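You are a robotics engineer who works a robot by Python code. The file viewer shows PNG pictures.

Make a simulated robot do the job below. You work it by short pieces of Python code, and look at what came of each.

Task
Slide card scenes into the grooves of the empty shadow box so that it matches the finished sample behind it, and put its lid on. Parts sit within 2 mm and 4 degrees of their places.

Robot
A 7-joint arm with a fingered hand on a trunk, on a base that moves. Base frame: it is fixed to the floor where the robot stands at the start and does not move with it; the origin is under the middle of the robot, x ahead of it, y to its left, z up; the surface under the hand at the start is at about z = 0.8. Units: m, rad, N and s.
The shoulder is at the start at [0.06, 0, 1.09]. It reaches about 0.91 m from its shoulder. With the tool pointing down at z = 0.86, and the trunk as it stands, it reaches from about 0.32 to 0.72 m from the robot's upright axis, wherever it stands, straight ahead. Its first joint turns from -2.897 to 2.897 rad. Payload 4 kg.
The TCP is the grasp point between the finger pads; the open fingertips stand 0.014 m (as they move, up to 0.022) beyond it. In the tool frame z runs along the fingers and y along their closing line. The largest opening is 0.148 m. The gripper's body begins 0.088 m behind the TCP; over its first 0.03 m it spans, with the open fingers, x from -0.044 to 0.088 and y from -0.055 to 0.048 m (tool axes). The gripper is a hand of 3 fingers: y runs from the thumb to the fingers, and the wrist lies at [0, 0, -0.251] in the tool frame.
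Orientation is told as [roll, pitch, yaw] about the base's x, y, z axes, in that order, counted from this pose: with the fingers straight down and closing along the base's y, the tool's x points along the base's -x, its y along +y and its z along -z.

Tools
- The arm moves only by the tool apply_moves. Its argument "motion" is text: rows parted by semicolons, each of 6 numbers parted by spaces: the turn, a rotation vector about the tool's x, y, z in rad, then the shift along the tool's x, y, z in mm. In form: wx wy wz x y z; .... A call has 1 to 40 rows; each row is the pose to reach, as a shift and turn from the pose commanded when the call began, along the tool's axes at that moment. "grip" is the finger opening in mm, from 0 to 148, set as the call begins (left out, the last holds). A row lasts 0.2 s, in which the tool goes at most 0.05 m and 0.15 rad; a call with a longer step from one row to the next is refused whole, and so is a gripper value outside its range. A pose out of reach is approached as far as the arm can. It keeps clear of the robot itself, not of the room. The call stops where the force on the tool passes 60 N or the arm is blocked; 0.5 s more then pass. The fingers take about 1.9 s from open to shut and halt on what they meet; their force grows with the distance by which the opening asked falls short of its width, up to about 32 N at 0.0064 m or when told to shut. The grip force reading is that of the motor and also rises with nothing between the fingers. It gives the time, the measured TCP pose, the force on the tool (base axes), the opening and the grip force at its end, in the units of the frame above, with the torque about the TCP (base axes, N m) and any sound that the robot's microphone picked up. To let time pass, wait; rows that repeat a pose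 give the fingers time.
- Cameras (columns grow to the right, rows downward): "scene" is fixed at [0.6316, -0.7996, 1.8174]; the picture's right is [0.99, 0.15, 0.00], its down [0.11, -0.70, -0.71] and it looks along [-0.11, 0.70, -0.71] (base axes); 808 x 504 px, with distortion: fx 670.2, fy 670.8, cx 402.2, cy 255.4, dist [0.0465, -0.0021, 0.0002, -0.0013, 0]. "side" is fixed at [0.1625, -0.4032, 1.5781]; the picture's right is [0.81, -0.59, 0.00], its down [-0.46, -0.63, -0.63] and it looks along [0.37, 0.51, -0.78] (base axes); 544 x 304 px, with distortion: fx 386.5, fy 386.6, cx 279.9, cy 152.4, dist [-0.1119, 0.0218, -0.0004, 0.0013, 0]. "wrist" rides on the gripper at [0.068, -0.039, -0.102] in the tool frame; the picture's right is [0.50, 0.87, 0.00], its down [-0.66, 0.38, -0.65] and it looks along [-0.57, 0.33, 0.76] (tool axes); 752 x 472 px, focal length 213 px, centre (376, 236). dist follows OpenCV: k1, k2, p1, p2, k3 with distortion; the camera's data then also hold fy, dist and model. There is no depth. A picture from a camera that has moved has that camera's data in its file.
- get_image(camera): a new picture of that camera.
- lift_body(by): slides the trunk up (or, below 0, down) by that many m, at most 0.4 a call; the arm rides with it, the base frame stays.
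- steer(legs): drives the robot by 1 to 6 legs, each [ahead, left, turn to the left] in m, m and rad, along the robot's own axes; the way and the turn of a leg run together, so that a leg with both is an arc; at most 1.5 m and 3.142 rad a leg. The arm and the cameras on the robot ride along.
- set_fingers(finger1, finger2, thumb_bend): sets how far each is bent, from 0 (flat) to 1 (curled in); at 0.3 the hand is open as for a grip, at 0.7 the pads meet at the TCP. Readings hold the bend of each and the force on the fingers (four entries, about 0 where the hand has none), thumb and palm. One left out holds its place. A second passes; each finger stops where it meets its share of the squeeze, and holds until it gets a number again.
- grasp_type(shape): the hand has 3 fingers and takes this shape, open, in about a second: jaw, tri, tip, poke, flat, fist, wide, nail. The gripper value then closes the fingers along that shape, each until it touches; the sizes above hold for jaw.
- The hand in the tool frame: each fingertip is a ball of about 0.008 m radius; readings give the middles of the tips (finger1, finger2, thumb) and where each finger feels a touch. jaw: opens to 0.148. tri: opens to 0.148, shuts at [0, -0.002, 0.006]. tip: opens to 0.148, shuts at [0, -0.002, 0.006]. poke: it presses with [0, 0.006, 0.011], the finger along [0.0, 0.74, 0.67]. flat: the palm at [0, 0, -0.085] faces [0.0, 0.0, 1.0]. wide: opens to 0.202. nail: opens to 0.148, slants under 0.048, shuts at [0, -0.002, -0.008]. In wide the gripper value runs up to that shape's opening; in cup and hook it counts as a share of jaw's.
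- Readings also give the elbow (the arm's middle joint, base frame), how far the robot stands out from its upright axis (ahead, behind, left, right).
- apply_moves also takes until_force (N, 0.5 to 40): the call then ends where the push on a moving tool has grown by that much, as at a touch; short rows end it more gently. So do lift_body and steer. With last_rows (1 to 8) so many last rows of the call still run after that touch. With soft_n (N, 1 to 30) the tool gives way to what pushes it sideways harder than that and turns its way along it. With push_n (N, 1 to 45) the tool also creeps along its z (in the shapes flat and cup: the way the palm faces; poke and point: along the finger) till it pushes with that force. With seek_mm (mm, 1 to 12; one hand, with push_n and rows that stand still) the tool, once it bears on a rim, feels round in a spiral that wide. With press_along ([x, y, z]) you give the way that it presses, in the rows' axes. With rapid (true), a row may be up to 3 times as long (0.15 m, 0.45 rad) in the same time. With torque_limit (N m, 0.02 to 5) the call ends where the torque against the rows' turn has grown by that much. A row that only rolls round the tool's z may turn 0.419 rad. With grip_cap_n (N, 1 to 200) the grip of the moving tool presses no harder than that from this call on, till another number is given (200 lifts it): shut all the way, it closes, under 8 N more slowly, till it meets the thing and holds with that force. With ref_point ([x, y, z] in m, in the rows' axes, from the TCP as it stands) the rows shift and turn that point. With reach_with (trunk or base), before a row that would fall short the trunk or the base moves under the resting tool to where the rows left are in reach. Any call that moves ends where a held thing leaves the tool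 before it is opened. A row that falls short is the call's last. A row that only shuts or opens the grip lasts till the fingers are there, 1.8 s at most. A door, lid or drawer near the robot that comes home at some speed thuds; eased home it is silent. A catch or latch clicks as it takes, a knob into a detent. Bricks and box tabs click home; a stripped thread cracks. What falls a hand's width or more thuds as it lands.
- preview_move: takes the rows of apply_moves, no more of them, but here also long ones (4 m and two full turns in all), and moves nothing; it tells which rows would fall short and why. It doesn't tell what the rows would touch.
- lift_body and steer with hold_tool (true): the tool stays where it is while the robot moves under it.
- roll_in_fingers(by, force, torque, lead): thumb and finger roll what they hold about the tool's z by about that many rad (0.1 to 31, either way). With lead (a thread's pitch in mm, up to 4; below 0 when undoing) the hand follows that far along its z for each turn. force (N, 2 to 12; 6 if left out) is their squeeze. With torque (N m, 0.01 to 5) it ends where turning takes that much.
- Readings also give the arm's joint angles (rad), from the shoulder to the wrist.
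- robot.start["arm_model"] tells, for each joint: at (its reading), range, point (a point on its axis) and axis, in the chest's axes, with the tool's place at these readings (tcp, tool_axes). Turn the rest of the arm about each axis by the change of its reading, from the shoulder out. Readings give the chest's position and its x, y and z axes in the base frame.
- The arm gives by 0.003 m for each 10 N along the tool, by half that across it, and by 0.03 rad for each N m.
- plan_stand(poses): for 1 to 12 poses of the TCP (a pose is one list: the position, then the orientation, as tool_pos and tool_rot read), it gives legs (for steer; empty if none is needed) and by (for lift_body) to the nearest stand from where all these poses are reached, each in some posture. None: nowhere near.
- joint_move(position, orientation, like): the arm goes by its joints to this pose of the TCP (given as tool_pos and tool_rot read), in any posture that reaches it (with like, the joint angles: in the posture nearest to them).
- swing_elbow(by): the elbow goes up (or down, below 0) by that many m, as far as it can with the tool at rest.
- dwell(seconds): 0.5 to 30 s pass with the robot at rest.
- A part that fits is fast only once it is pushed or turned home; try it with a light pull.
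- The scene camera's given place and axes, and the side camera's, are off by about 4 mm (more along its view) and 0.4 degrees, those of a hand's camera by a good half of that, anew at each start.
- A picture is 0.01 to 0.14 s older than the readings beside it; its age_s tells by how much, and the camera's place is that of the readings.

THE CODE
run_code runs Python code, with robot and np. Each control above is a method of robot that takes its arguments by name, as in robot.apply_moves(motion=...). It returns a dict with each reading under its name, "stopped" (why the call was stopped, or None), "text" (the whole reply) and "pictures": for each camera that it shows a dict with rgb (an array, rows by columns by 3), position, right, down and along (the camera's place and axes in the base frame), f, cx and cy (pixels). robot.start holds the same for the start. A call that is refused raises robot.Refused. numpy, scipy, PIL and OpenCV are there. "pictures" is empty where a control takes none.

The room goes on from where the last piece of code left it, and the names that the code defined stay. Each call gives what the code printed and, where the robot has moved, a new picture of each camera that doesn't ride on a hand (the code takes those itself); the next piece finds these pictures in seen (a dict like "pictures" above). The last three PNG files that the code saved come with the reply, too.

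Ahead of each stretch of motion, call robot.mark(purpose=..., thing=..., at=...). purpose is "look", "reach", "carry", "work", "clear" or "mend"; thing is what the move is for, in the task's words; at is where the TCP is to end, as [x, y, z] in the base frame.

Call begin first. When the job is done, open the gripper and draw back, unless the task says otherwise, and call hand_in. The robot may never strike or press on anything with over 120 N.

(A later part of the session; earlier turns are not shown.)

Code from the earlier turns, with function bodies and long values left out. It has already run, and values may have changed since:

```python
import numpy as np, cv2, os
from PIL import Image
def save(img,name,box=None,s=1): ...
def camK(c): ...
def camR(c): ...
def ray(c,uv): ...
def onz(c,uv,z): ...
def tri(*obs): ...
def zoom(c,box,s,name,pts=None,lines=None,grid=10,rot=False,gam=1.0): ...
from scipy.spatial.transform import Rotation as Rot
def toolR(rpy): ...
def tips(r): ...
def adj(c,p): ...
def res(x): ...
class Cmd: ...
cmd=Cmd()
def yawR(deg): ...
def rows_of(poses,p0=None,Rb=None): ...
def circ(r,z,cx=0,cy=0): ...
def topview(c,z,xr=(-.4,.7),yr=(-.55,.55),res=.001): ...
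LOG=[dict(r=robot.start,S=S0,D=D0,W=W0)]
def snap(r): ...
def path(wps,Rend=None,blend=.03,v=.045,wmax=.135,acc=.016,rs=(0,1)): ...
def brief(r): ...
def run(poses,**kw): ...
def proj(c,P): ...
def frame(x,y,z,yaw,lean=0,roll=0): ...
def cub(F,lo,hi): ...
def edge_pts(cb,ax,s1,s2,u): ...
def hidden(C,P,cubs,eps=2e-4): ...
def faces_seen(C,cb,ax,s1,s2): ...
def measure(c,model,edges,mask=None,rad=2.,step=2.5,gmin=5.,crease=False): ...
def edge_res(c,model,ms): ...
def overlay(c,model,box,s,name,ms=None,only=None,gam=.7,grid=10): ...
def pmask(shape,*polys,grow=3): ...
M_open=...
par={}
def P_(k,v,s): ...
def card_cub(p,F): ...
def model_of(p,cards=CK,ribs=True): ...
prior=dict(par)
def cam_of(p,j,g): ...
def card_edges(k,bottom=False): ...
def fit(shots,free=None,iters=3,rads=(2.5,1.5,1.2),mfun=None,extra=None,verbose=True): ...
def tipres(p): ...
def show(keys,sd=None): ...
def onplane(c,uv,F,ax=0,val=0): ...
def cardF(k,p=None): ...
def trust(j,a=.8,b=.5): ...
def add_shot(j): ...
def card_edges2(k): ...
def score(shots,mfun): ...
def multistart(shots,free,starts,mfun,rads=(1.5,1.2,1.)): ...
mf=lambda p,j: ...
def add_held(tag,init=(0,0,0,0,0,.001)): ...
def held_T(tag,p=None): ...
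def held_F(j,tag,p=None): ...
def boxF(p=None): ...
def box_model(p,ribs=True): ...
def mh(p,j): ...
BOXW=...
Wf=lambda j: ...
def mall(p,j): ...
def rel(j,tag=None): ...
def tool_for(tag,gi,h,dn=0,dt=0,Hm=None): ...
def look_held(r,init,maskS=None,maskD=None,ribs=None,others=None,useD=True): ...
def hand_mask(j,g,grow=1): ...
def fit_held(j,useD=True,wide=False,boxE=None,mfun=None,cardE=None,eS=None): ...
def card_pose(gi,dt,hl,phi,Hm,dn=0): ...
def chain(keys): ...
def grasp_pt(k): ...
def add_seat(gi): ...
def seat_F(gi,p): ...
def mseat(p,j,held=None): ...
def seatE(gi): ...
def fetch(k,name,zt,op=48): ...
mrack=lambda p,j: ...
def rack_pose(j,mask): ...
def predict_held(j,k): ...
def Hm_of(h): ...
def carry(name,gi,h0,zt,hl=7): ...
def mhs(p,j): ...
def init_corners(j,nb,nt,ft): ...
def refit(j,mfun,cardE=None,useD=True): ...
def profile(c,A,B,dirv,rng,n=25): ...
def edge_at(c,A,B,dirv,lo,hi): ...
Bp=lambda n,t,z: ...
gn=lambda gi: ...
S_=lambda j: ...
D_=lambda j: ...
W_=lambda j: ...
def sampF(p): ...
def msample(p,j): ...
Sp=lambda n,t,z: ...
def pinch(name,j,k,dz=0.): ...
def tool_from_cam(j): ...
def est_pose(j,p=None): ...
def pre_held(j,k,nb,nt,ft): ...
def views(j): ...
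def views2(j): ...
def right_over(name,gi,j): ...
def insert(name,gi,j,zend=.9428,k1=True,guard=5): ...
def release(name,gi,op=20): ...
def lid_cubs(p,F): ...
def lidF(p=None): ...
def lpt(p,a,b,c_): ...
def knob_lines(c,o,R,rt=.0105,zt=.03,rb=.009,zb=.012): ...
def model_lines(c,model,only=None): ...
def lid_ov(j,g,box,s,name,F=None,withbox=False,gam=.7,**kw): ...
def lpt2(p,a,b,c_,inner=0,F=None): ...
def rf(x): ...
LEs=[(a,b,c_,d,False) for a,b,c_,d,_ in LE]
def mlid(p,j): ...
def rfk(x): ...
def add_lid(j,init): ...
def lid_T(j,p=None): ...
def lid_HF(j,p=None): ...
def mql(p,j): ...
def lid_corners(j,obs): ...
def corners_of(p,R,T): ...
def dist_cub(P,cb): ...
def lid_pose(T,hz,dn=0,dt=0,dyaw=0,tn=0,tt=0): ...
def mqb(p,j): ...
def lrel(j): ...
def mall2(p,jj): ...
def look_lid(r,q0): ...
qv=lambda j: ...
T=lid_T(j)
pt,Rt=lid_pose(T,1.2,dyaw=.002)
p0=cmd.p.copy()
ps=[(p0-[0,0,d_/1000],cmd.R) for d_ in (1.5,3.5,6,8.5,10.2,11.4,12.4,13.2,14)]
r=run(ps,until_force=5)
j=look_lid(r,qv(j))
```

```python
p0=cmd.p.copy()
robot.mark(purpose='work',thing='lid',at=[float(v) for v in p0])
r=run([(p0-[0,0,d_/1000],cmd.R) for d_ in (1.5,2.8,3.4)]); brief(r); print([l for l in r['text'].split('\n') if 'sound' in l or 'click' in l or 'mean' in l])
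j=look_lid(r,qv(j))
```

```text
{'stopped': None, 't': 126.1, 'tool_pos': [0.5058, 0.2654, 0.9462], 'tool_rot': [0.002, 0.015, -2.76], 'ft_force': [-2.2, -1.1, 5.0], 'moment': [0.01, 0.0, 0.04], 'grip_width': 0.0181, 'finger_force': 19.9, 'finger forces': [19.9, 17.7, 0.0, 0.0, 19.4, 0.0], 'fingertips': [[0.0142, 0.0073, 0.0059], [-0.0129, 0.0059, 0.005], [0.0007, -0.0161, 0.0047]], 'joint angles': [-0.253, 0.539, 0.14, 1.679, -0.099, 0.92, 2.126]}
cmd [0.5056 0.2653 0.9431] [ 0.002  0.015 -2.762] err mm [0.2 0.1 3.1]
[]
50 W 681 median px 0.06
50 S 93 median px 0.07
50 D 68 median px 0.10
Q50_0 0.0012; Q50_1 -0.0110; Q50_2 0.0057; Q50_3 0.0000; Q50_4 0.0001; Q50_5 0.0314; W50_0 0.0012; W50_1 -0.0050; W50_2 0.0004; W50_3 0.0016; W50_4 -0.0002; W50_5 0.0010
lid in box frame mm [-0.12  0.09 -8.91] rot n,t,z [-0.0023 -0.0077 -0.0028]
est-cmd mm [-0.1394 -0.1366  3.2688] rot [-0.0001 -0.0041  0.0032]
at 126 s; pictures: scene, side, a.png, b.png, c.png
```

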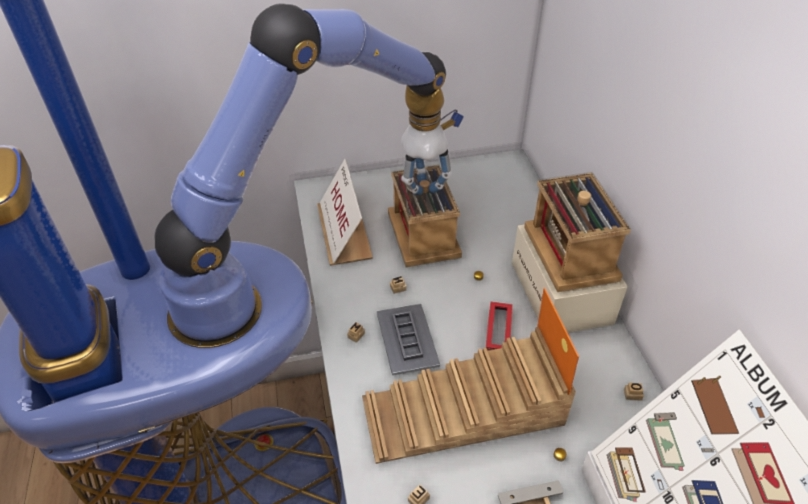

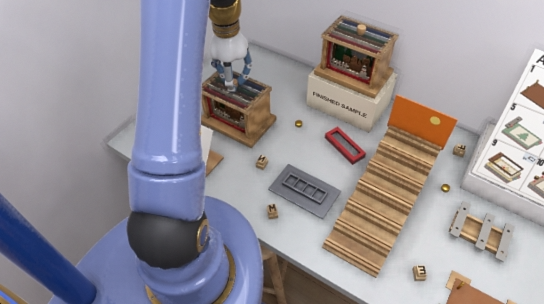

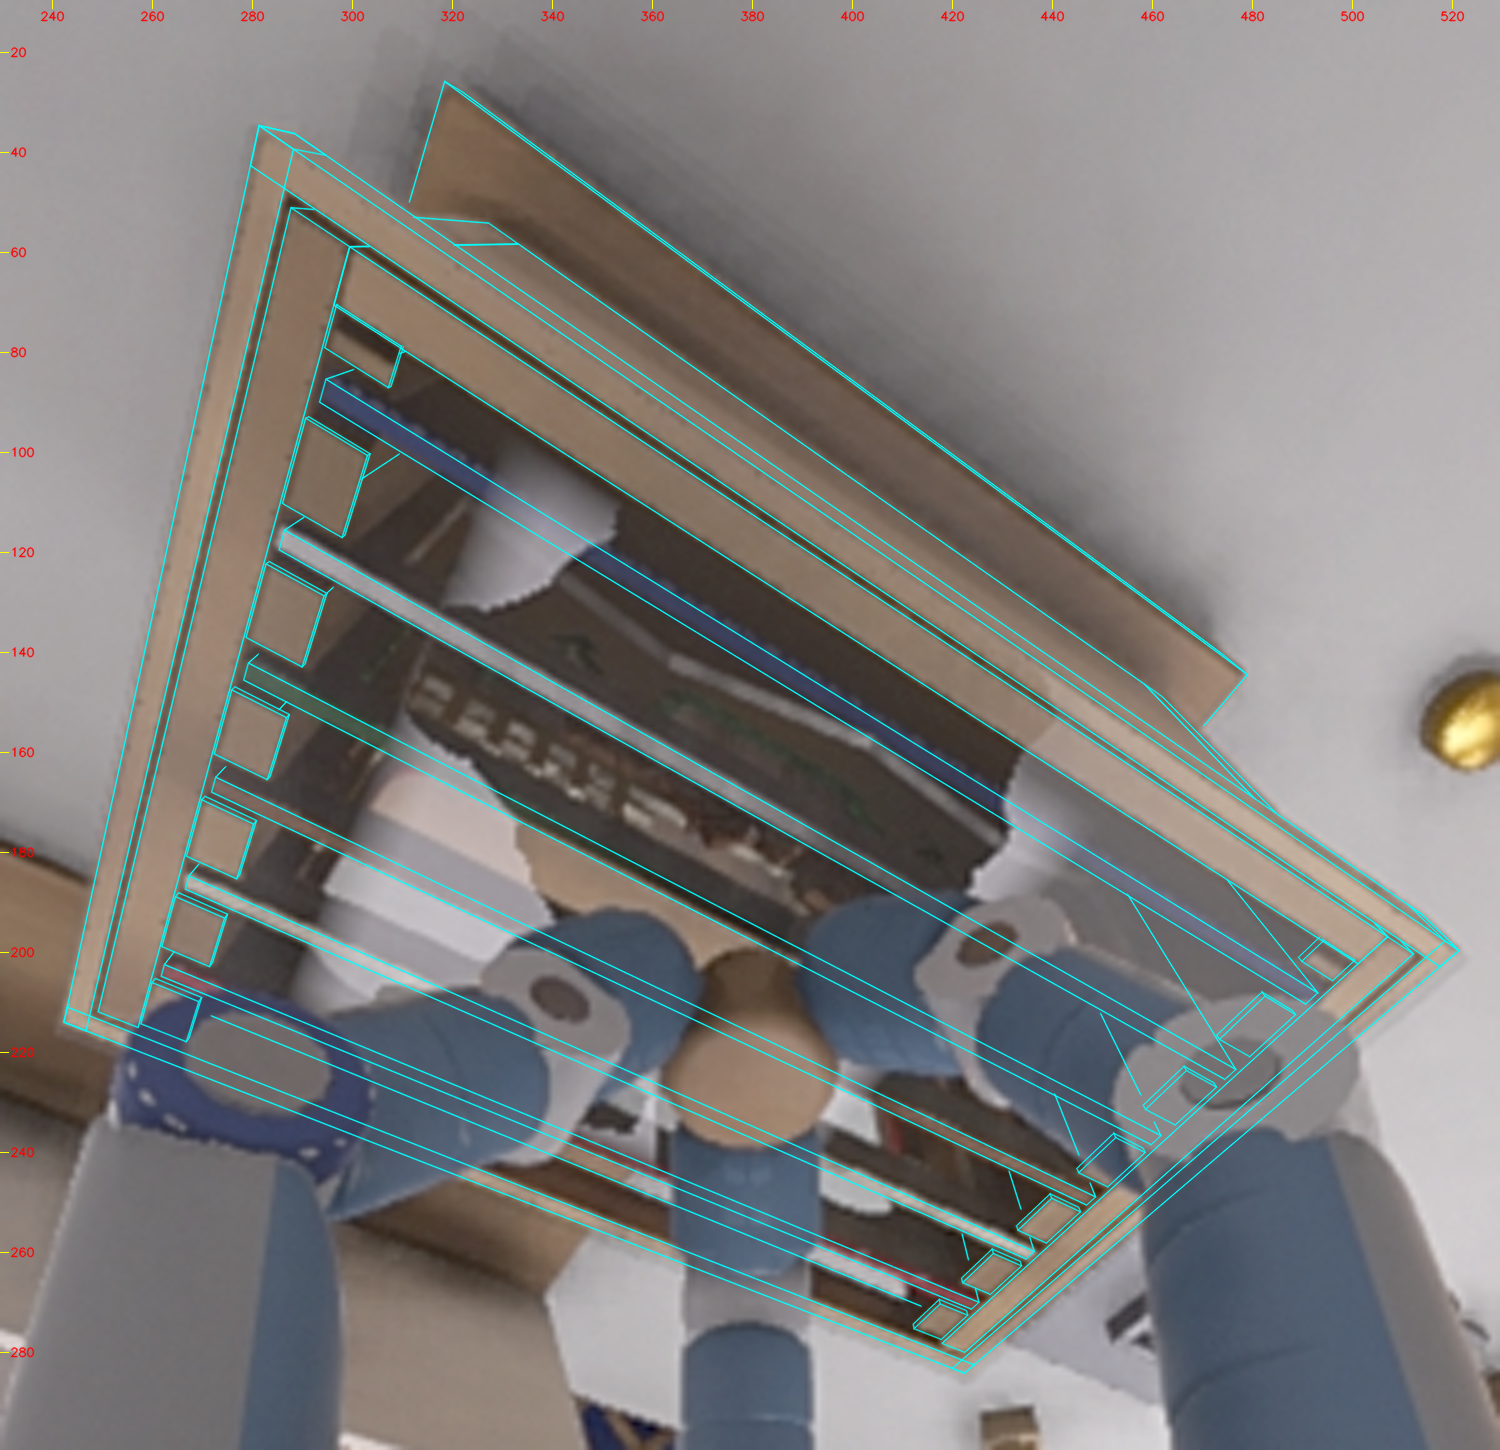

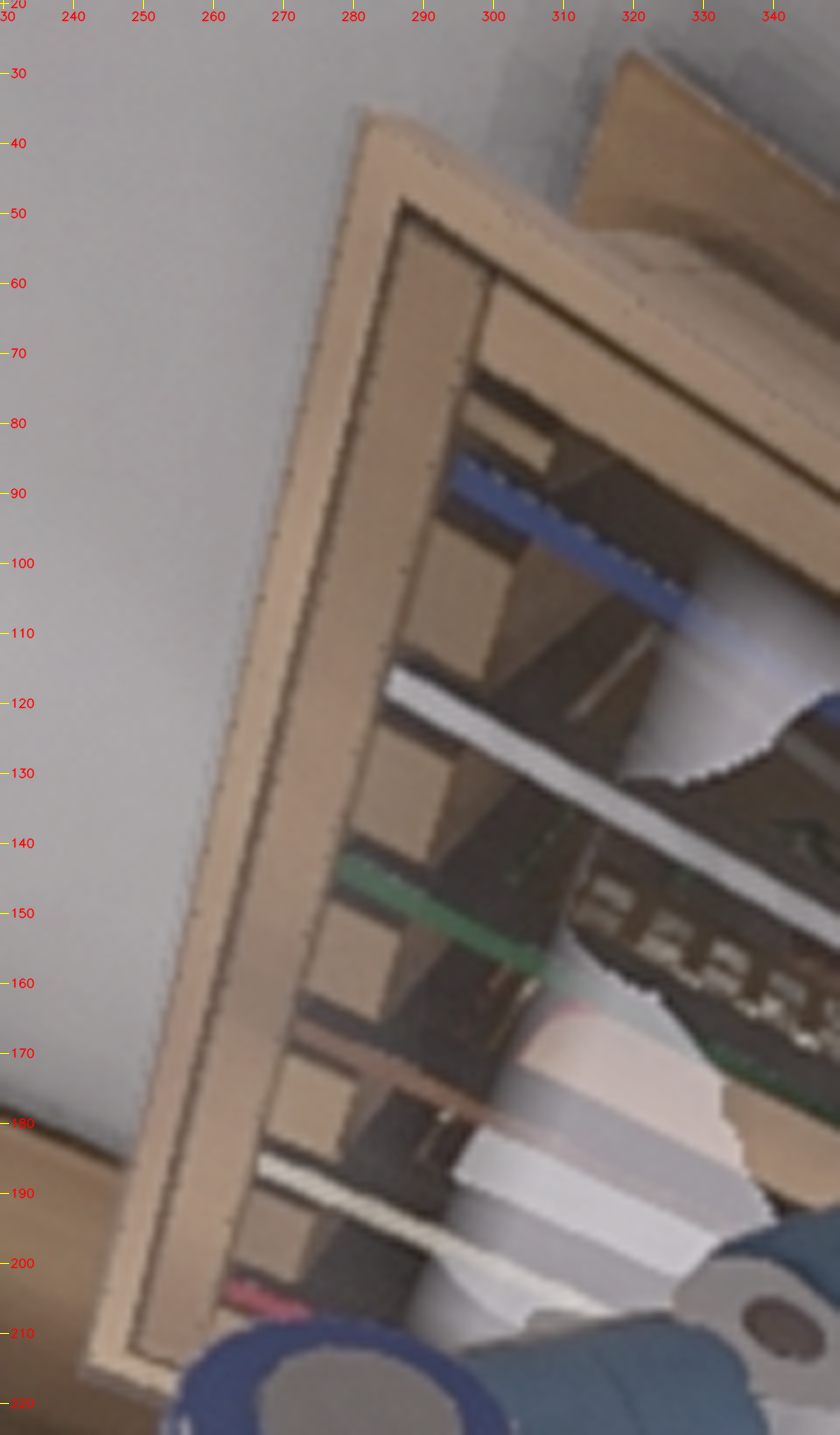

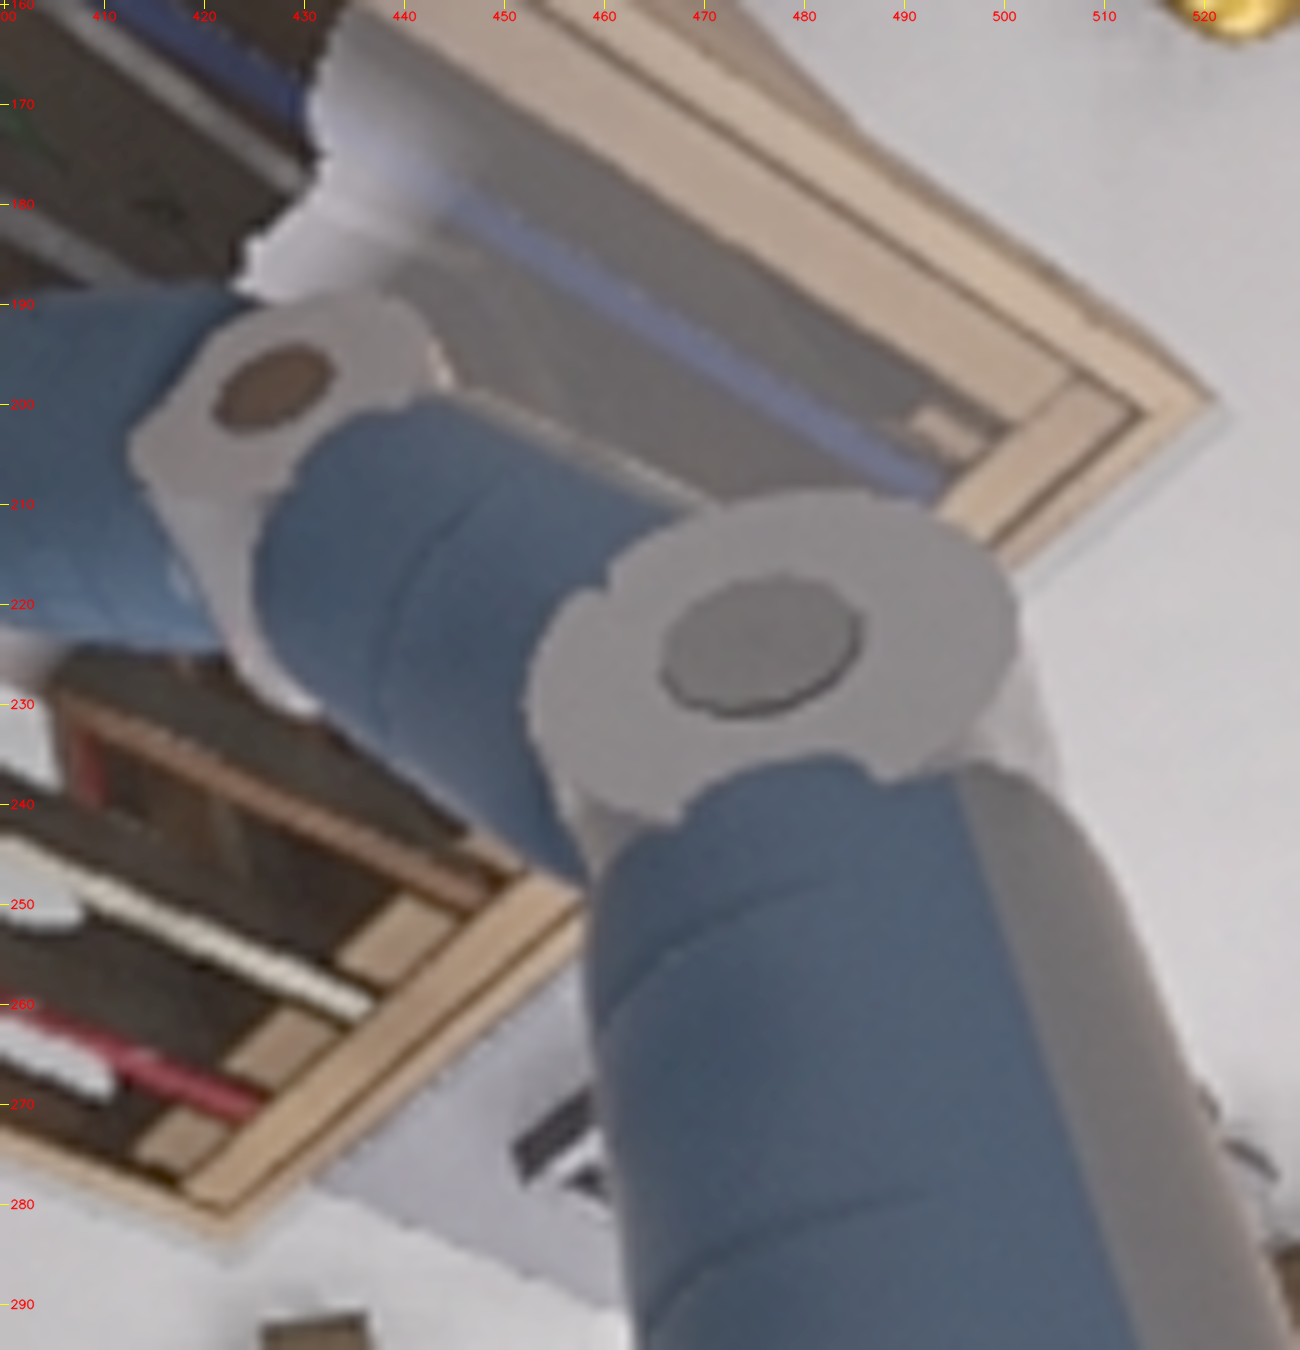

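```python
tgt=p0+[0,0,.0004]
robot.mark(purpose='clear',thing='lid',at=[float(v) for v in tgt])
r=run([(tgt,cmd.R),(tgt,cmd.R)],grip=46); brief(r); print(r.get('touch'))
pe=np.array([.455,.10,1.075])
ps=path([cmd.p+[0,0,.085],pe],cmd.R,blend=[.05],acc=.014)
print(np.array([p for p,_ in ps]).round(3))
```

```text
{'stopped': None, 't': 127.0, 'tool_pos': [0.5039, 0.2667, 0.9454], 'tool_rot': [0.0, 0.011, -2.76], 'ft_force': [0.2, -0.1, -0.8], 'moment': [-0.01, 0.02, -0.05], 'grip_width': 0.0266, 'finger_force': 0.0, 'finger forces': [0.0, 0.0, 0.1, 0.0, 0.0, 0.1], 'fingertips': [[0.0168, 0.0091, 0.0051], [-0.0158, 0.0091, 0.0047], [-0.0005, -0.0195, 0.0052]], 'joint angles': [-0.255, 0.538, 0.138, 1.676, -0.098, 0.923, 2.128]}
cmd [0.5056 0.2653 0.9469] [ 0.002  0.015 -2.762] err mm [-1.7  1.4 -1.5]
None
[[0.506 0.265 0.954]
 [0.506 0.265 0.974]
 [0.505 0.262 1.006]
 [0.496 0.235 1.038]
 [0.484 0.195 1.05 ]
 [0.472 0.156 1.061]
 [0.463 0.125 1.069]
 [0.457 0.106 1.073]
 [0.455 0.1   1.075]]
at 127 s; pictures: scene, side
```

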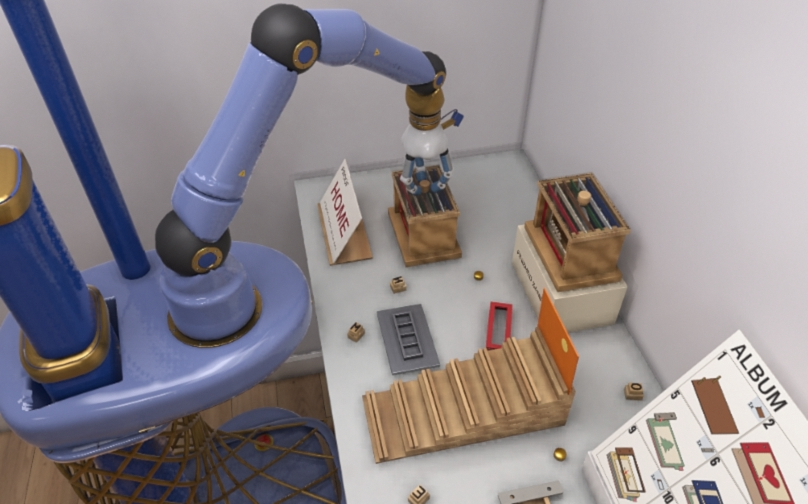

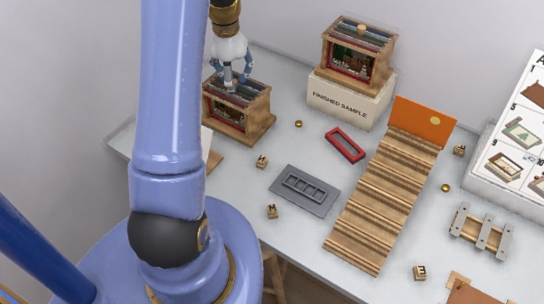

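```python
pe=np.array([.475,.262,1.09])
ps=path([cmd.p+[0,0,.075],pe],cmd.R,blend=[.04],acc=.016)
robot.mark(purpose='clear',thing='lid',at=[float(v) for v in pe])
r=run(ps,grip=120); brief(r)
```

```text
{'stopped': None, 't': 129.0, 'tool_pos': [0.4736, 0.2625, 1.0897], 'tool_rot': [0.002, 0.014, -2.762], 'ft_force': [-0.2, 0.0, 0.6], 'moment': [-0.02, 0.0, 0.0], 'grip_width': 0.1187, 'finger_force': 0.2, 'finger forces': [0.0, 0.0, 0.0, 0.0, 0.0, 0.1], 'fingertips': [[0.0589, 0.0339, 0.0059], [-0.0588, 0.0337, 0.0064], [-0.0001, -0.0687, 0.0069]], 'joint angles': [-0.288, 0.321, 0.148, 1.543, -0.058, 1.271, 2.14]}
cmd [0.475 0.262 1.09 ] [ 0.002  0.015 -2.762] err mm [-1.4  0.5 -0.3]
at 129 s; pictures: scene, side
```

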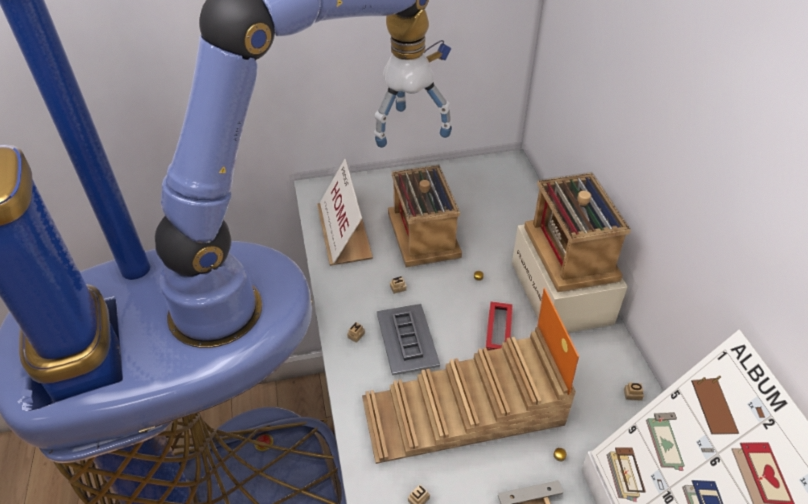

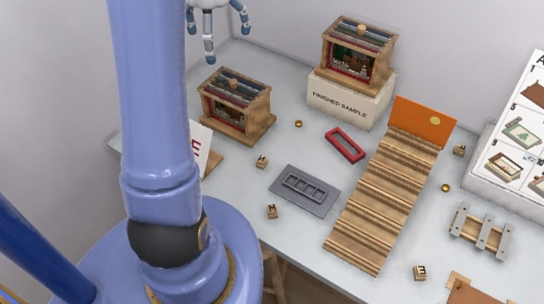

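```python
e=snap(r); j=len(LOG)-1; add_shot(j)
zoom(e['D'],(190,5,410,150),6.5,'a.png',gam=.8)
zoom(e['S'],(375,150,645,300),5.3,'b.png',gam=.8)
# lid on the box, and knob heights over the rims
for k,v in zip(('lx','ly','lz','lyaw'),(par['bx'],par['by'],par['bz']-.009,par['byaw'])): par[k]=prior[k]=v
def mfin(p,jj):
    m=mseat(p,jj); m.update(lid_cubs(p,lidF(p))); return m
MS,sd,s=multistart([(j,'W',BOXW,M_open)],Wf(j),[{Wf(j)[4]:a,Wf(j)[3]:b,Wf(j)[5]:c_} for a in(-.001,0,.001) for b in(-.001,0,.001) for c_ in(0,.001)],mfin,rads=(2.5,1.5,1.))
MS,sd=fit([(j,'W',LEs+BOXW,M_open),(j,'S',LEs,None),(j,'D',LEs,pmask((304,544),[(0,0),(206,0),(199,150),(0,150)]))],free=['lx','ly','lz','lyaw']+Wf(j),rads=(1.5,1.2,1.),mfun=mfin)
bo,bR=boxF(); print('lid in box frame mm',(lidF()[0]-bo)@bR*1000,'yaw',par['lyaw']-par['byaw']); show(Wf(j))
zoom(e['W'],(280,20,500,240),6,'c.png',gam=.8)
```

```text
51 W 598 median px 0.09
51 S 114 median px 0.10
51 D 90 median px 0.09
lid in box frame mm [-0.0233  0.0406 -8.491 ] yaw -0.0038443821524674626
W51_0 0.0014; W51_1 -0.0058; W51_2 -0.0007; W51_3 0.0012; W51_4 -0.0005; W51_5 0.0005
at 129 s; pictures: a.png, b.png, c.png
```

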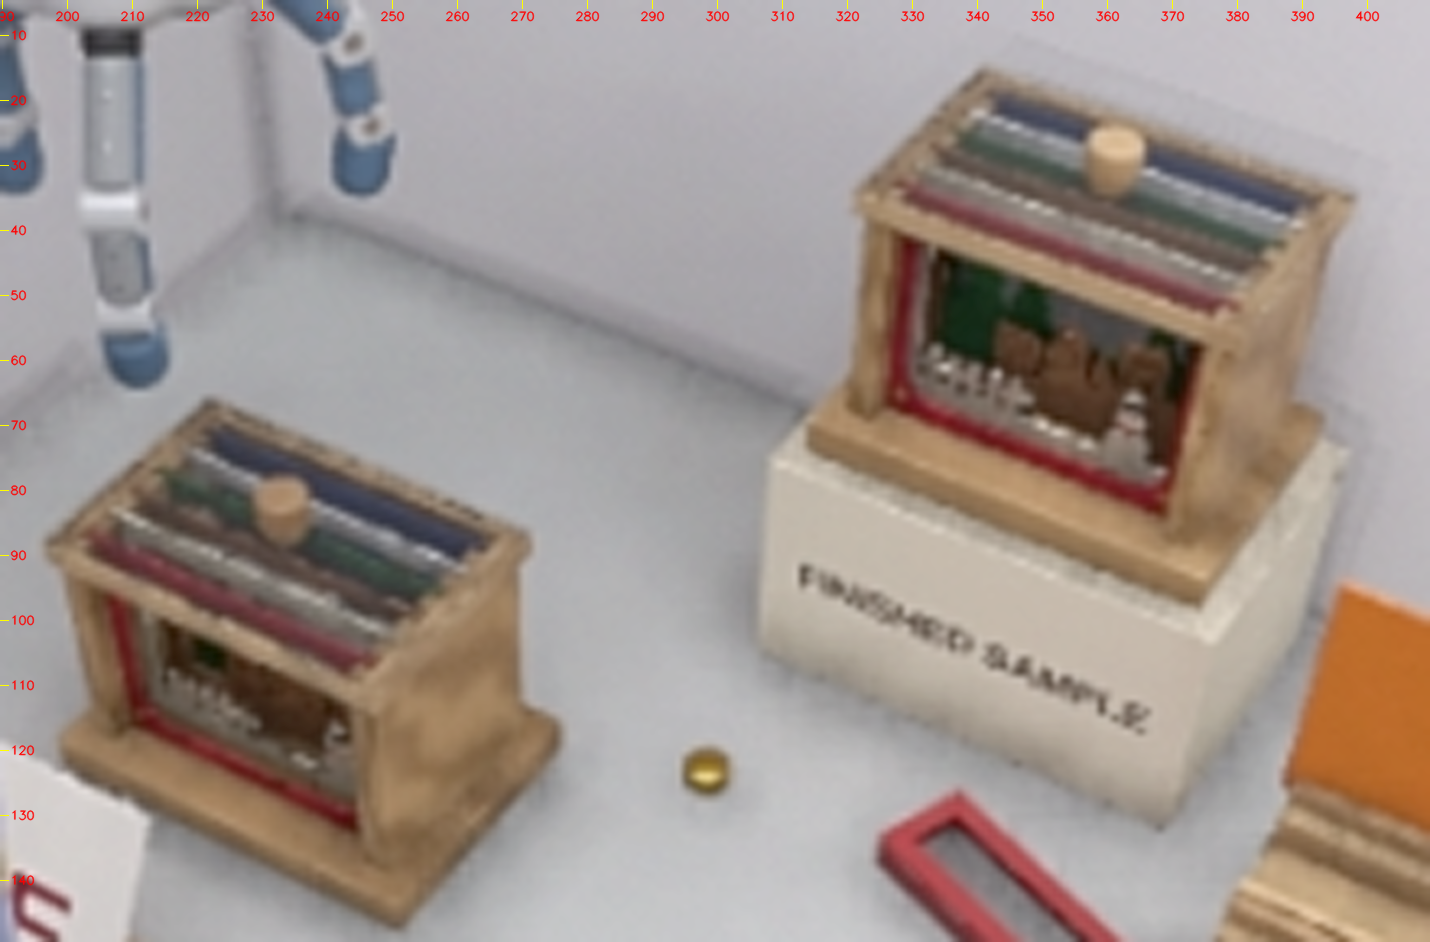

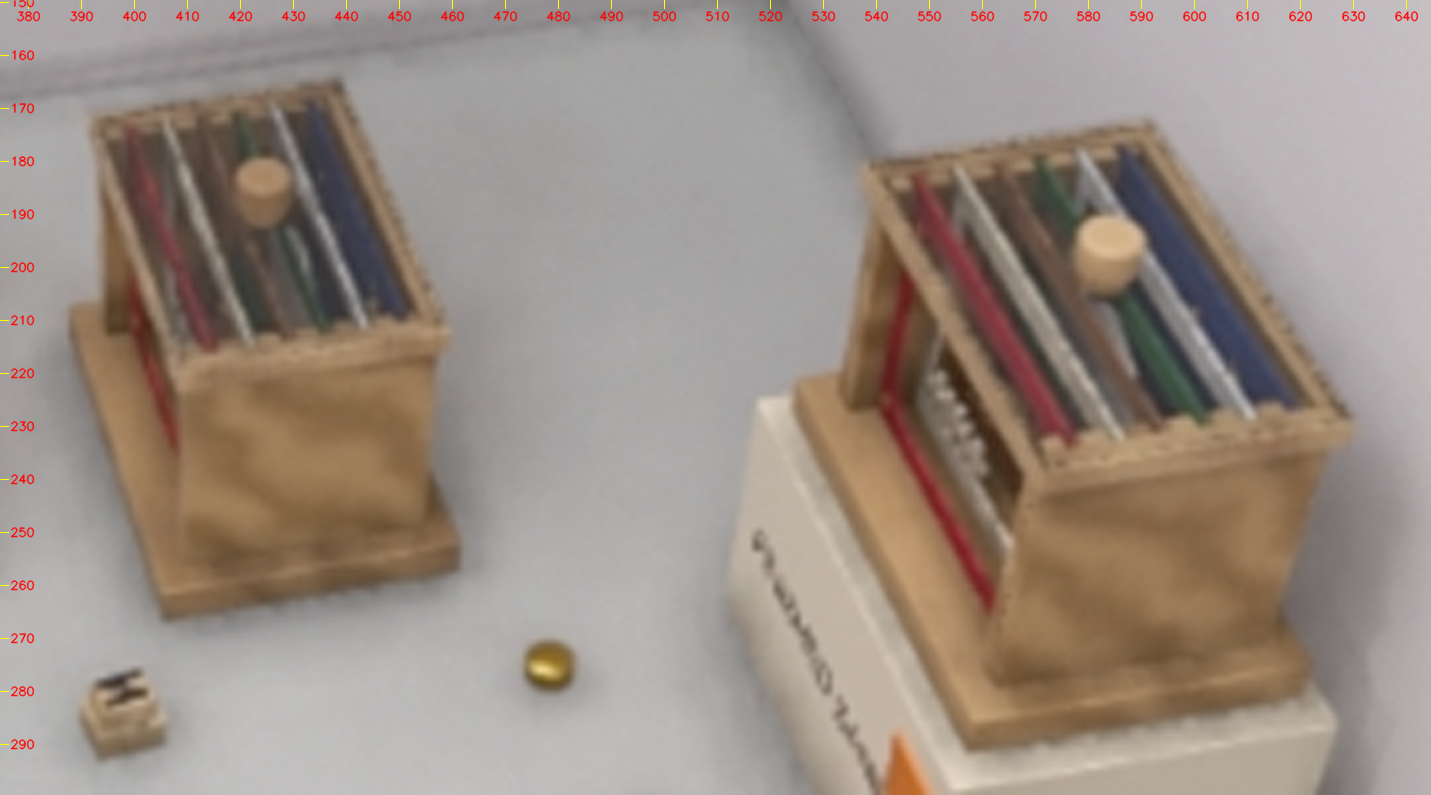

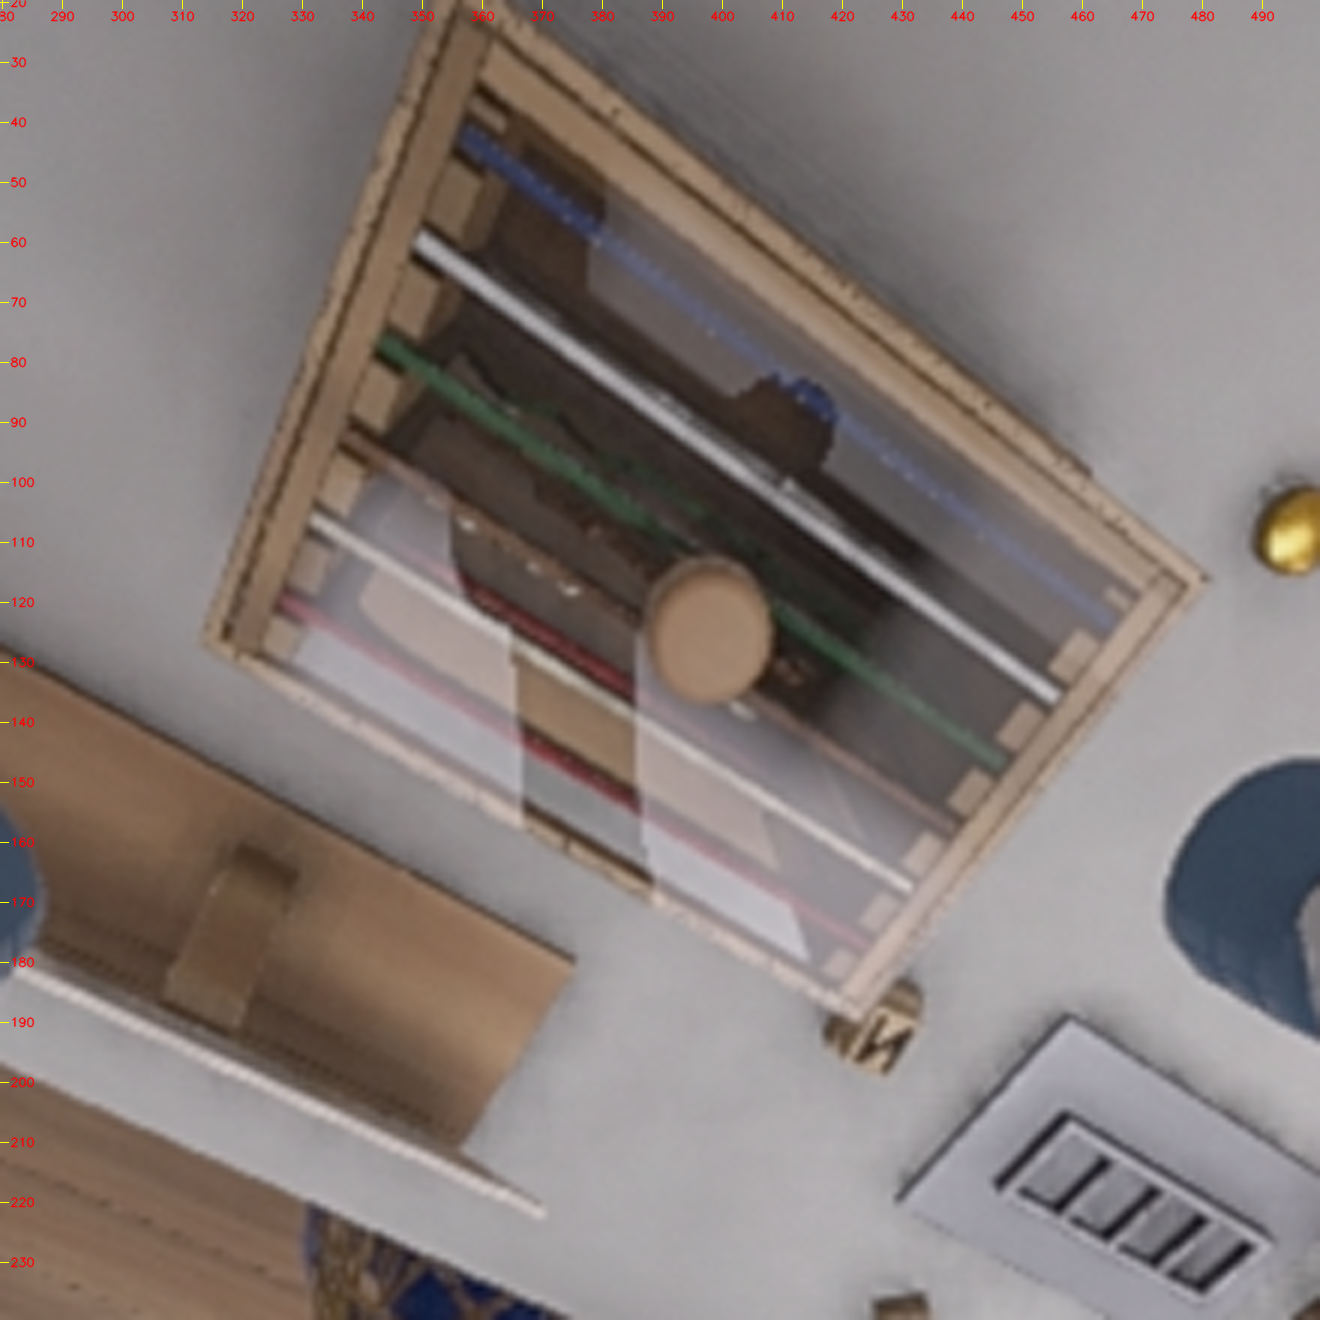

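```python
kt,rs_=tri((cam_of(par,j,'S'),(424.5,183.0)),(cam_of(par,j,'D'),(233.3,81.0)),(cam_of(par,j,'W'),(398,125.5)))
print('knob top in box frame mm',(kt-bo)@bR*1000,rs_)
ks_,rs_=tri((cam_of(par,j,'S'),(584.2,194)),(cam_of(par,j,'D'),(361.2,26.7)))
print('sample knob over its rim mm',(ks_[2]-par['sz'])*1000,rs_)
a=LOG[0]['S']['rgb'].astype(float); b=e['S']['rgb'].astype(float); b=b*(np.median(a/(b+1),axis=(0,1)))
d=np.clip(abs(cv2.GaussianBlur(a,(0,0),1)-cv2.GaussianBlur(b,(0,0),1)).max(2)*4,0,255).astype(np.uint8)
Image.fromarray(np.vstack([np.hstack([LOG[0]['S']['rgb'],e['S']['rgb']]),np.hstack([np.dstack([d]*3),np.zeros_like(e['S']['rgb'])])])).save('a.png')
```

```text
knob top in box frame mm [ 0.3842  0.1504 21.4495] [array([0.1, 0.3]), array([-0.4, -0.2]), array([0.4, 0.1])]
sample knob over its rim mm 24.298132045354805 [array([-0.1,  0.4]), array([-0.1, -0.3])]
at 129 s; pictures: a.png
```

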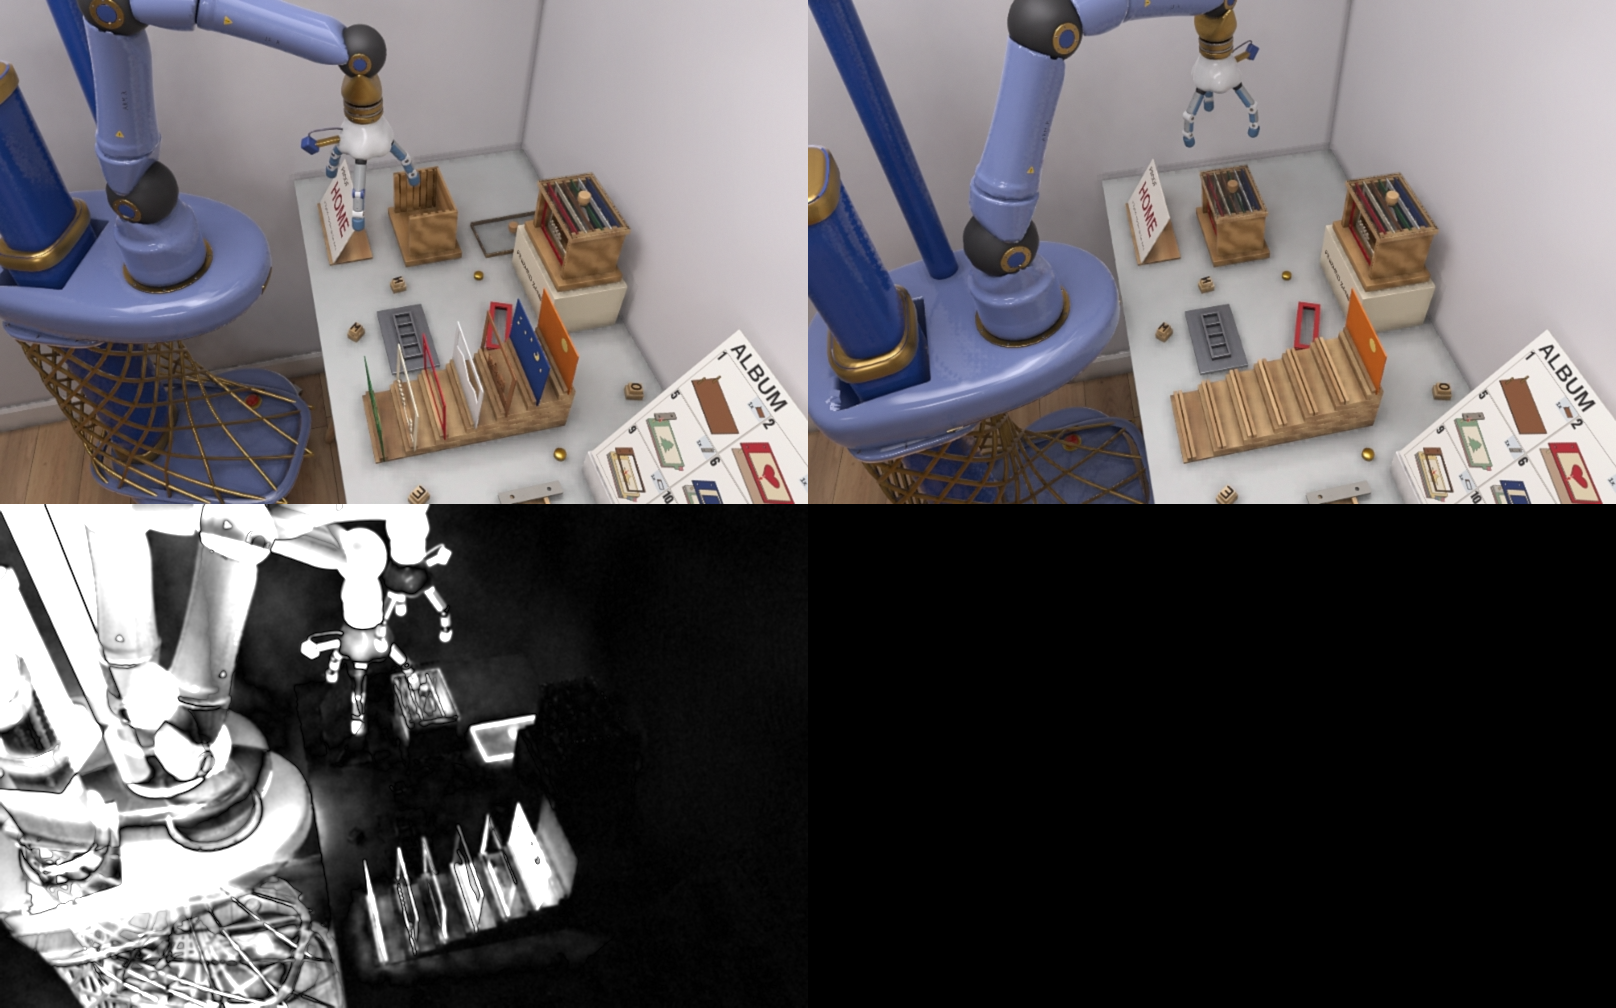

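Request:
hand_in()

```text
Handed in.
```

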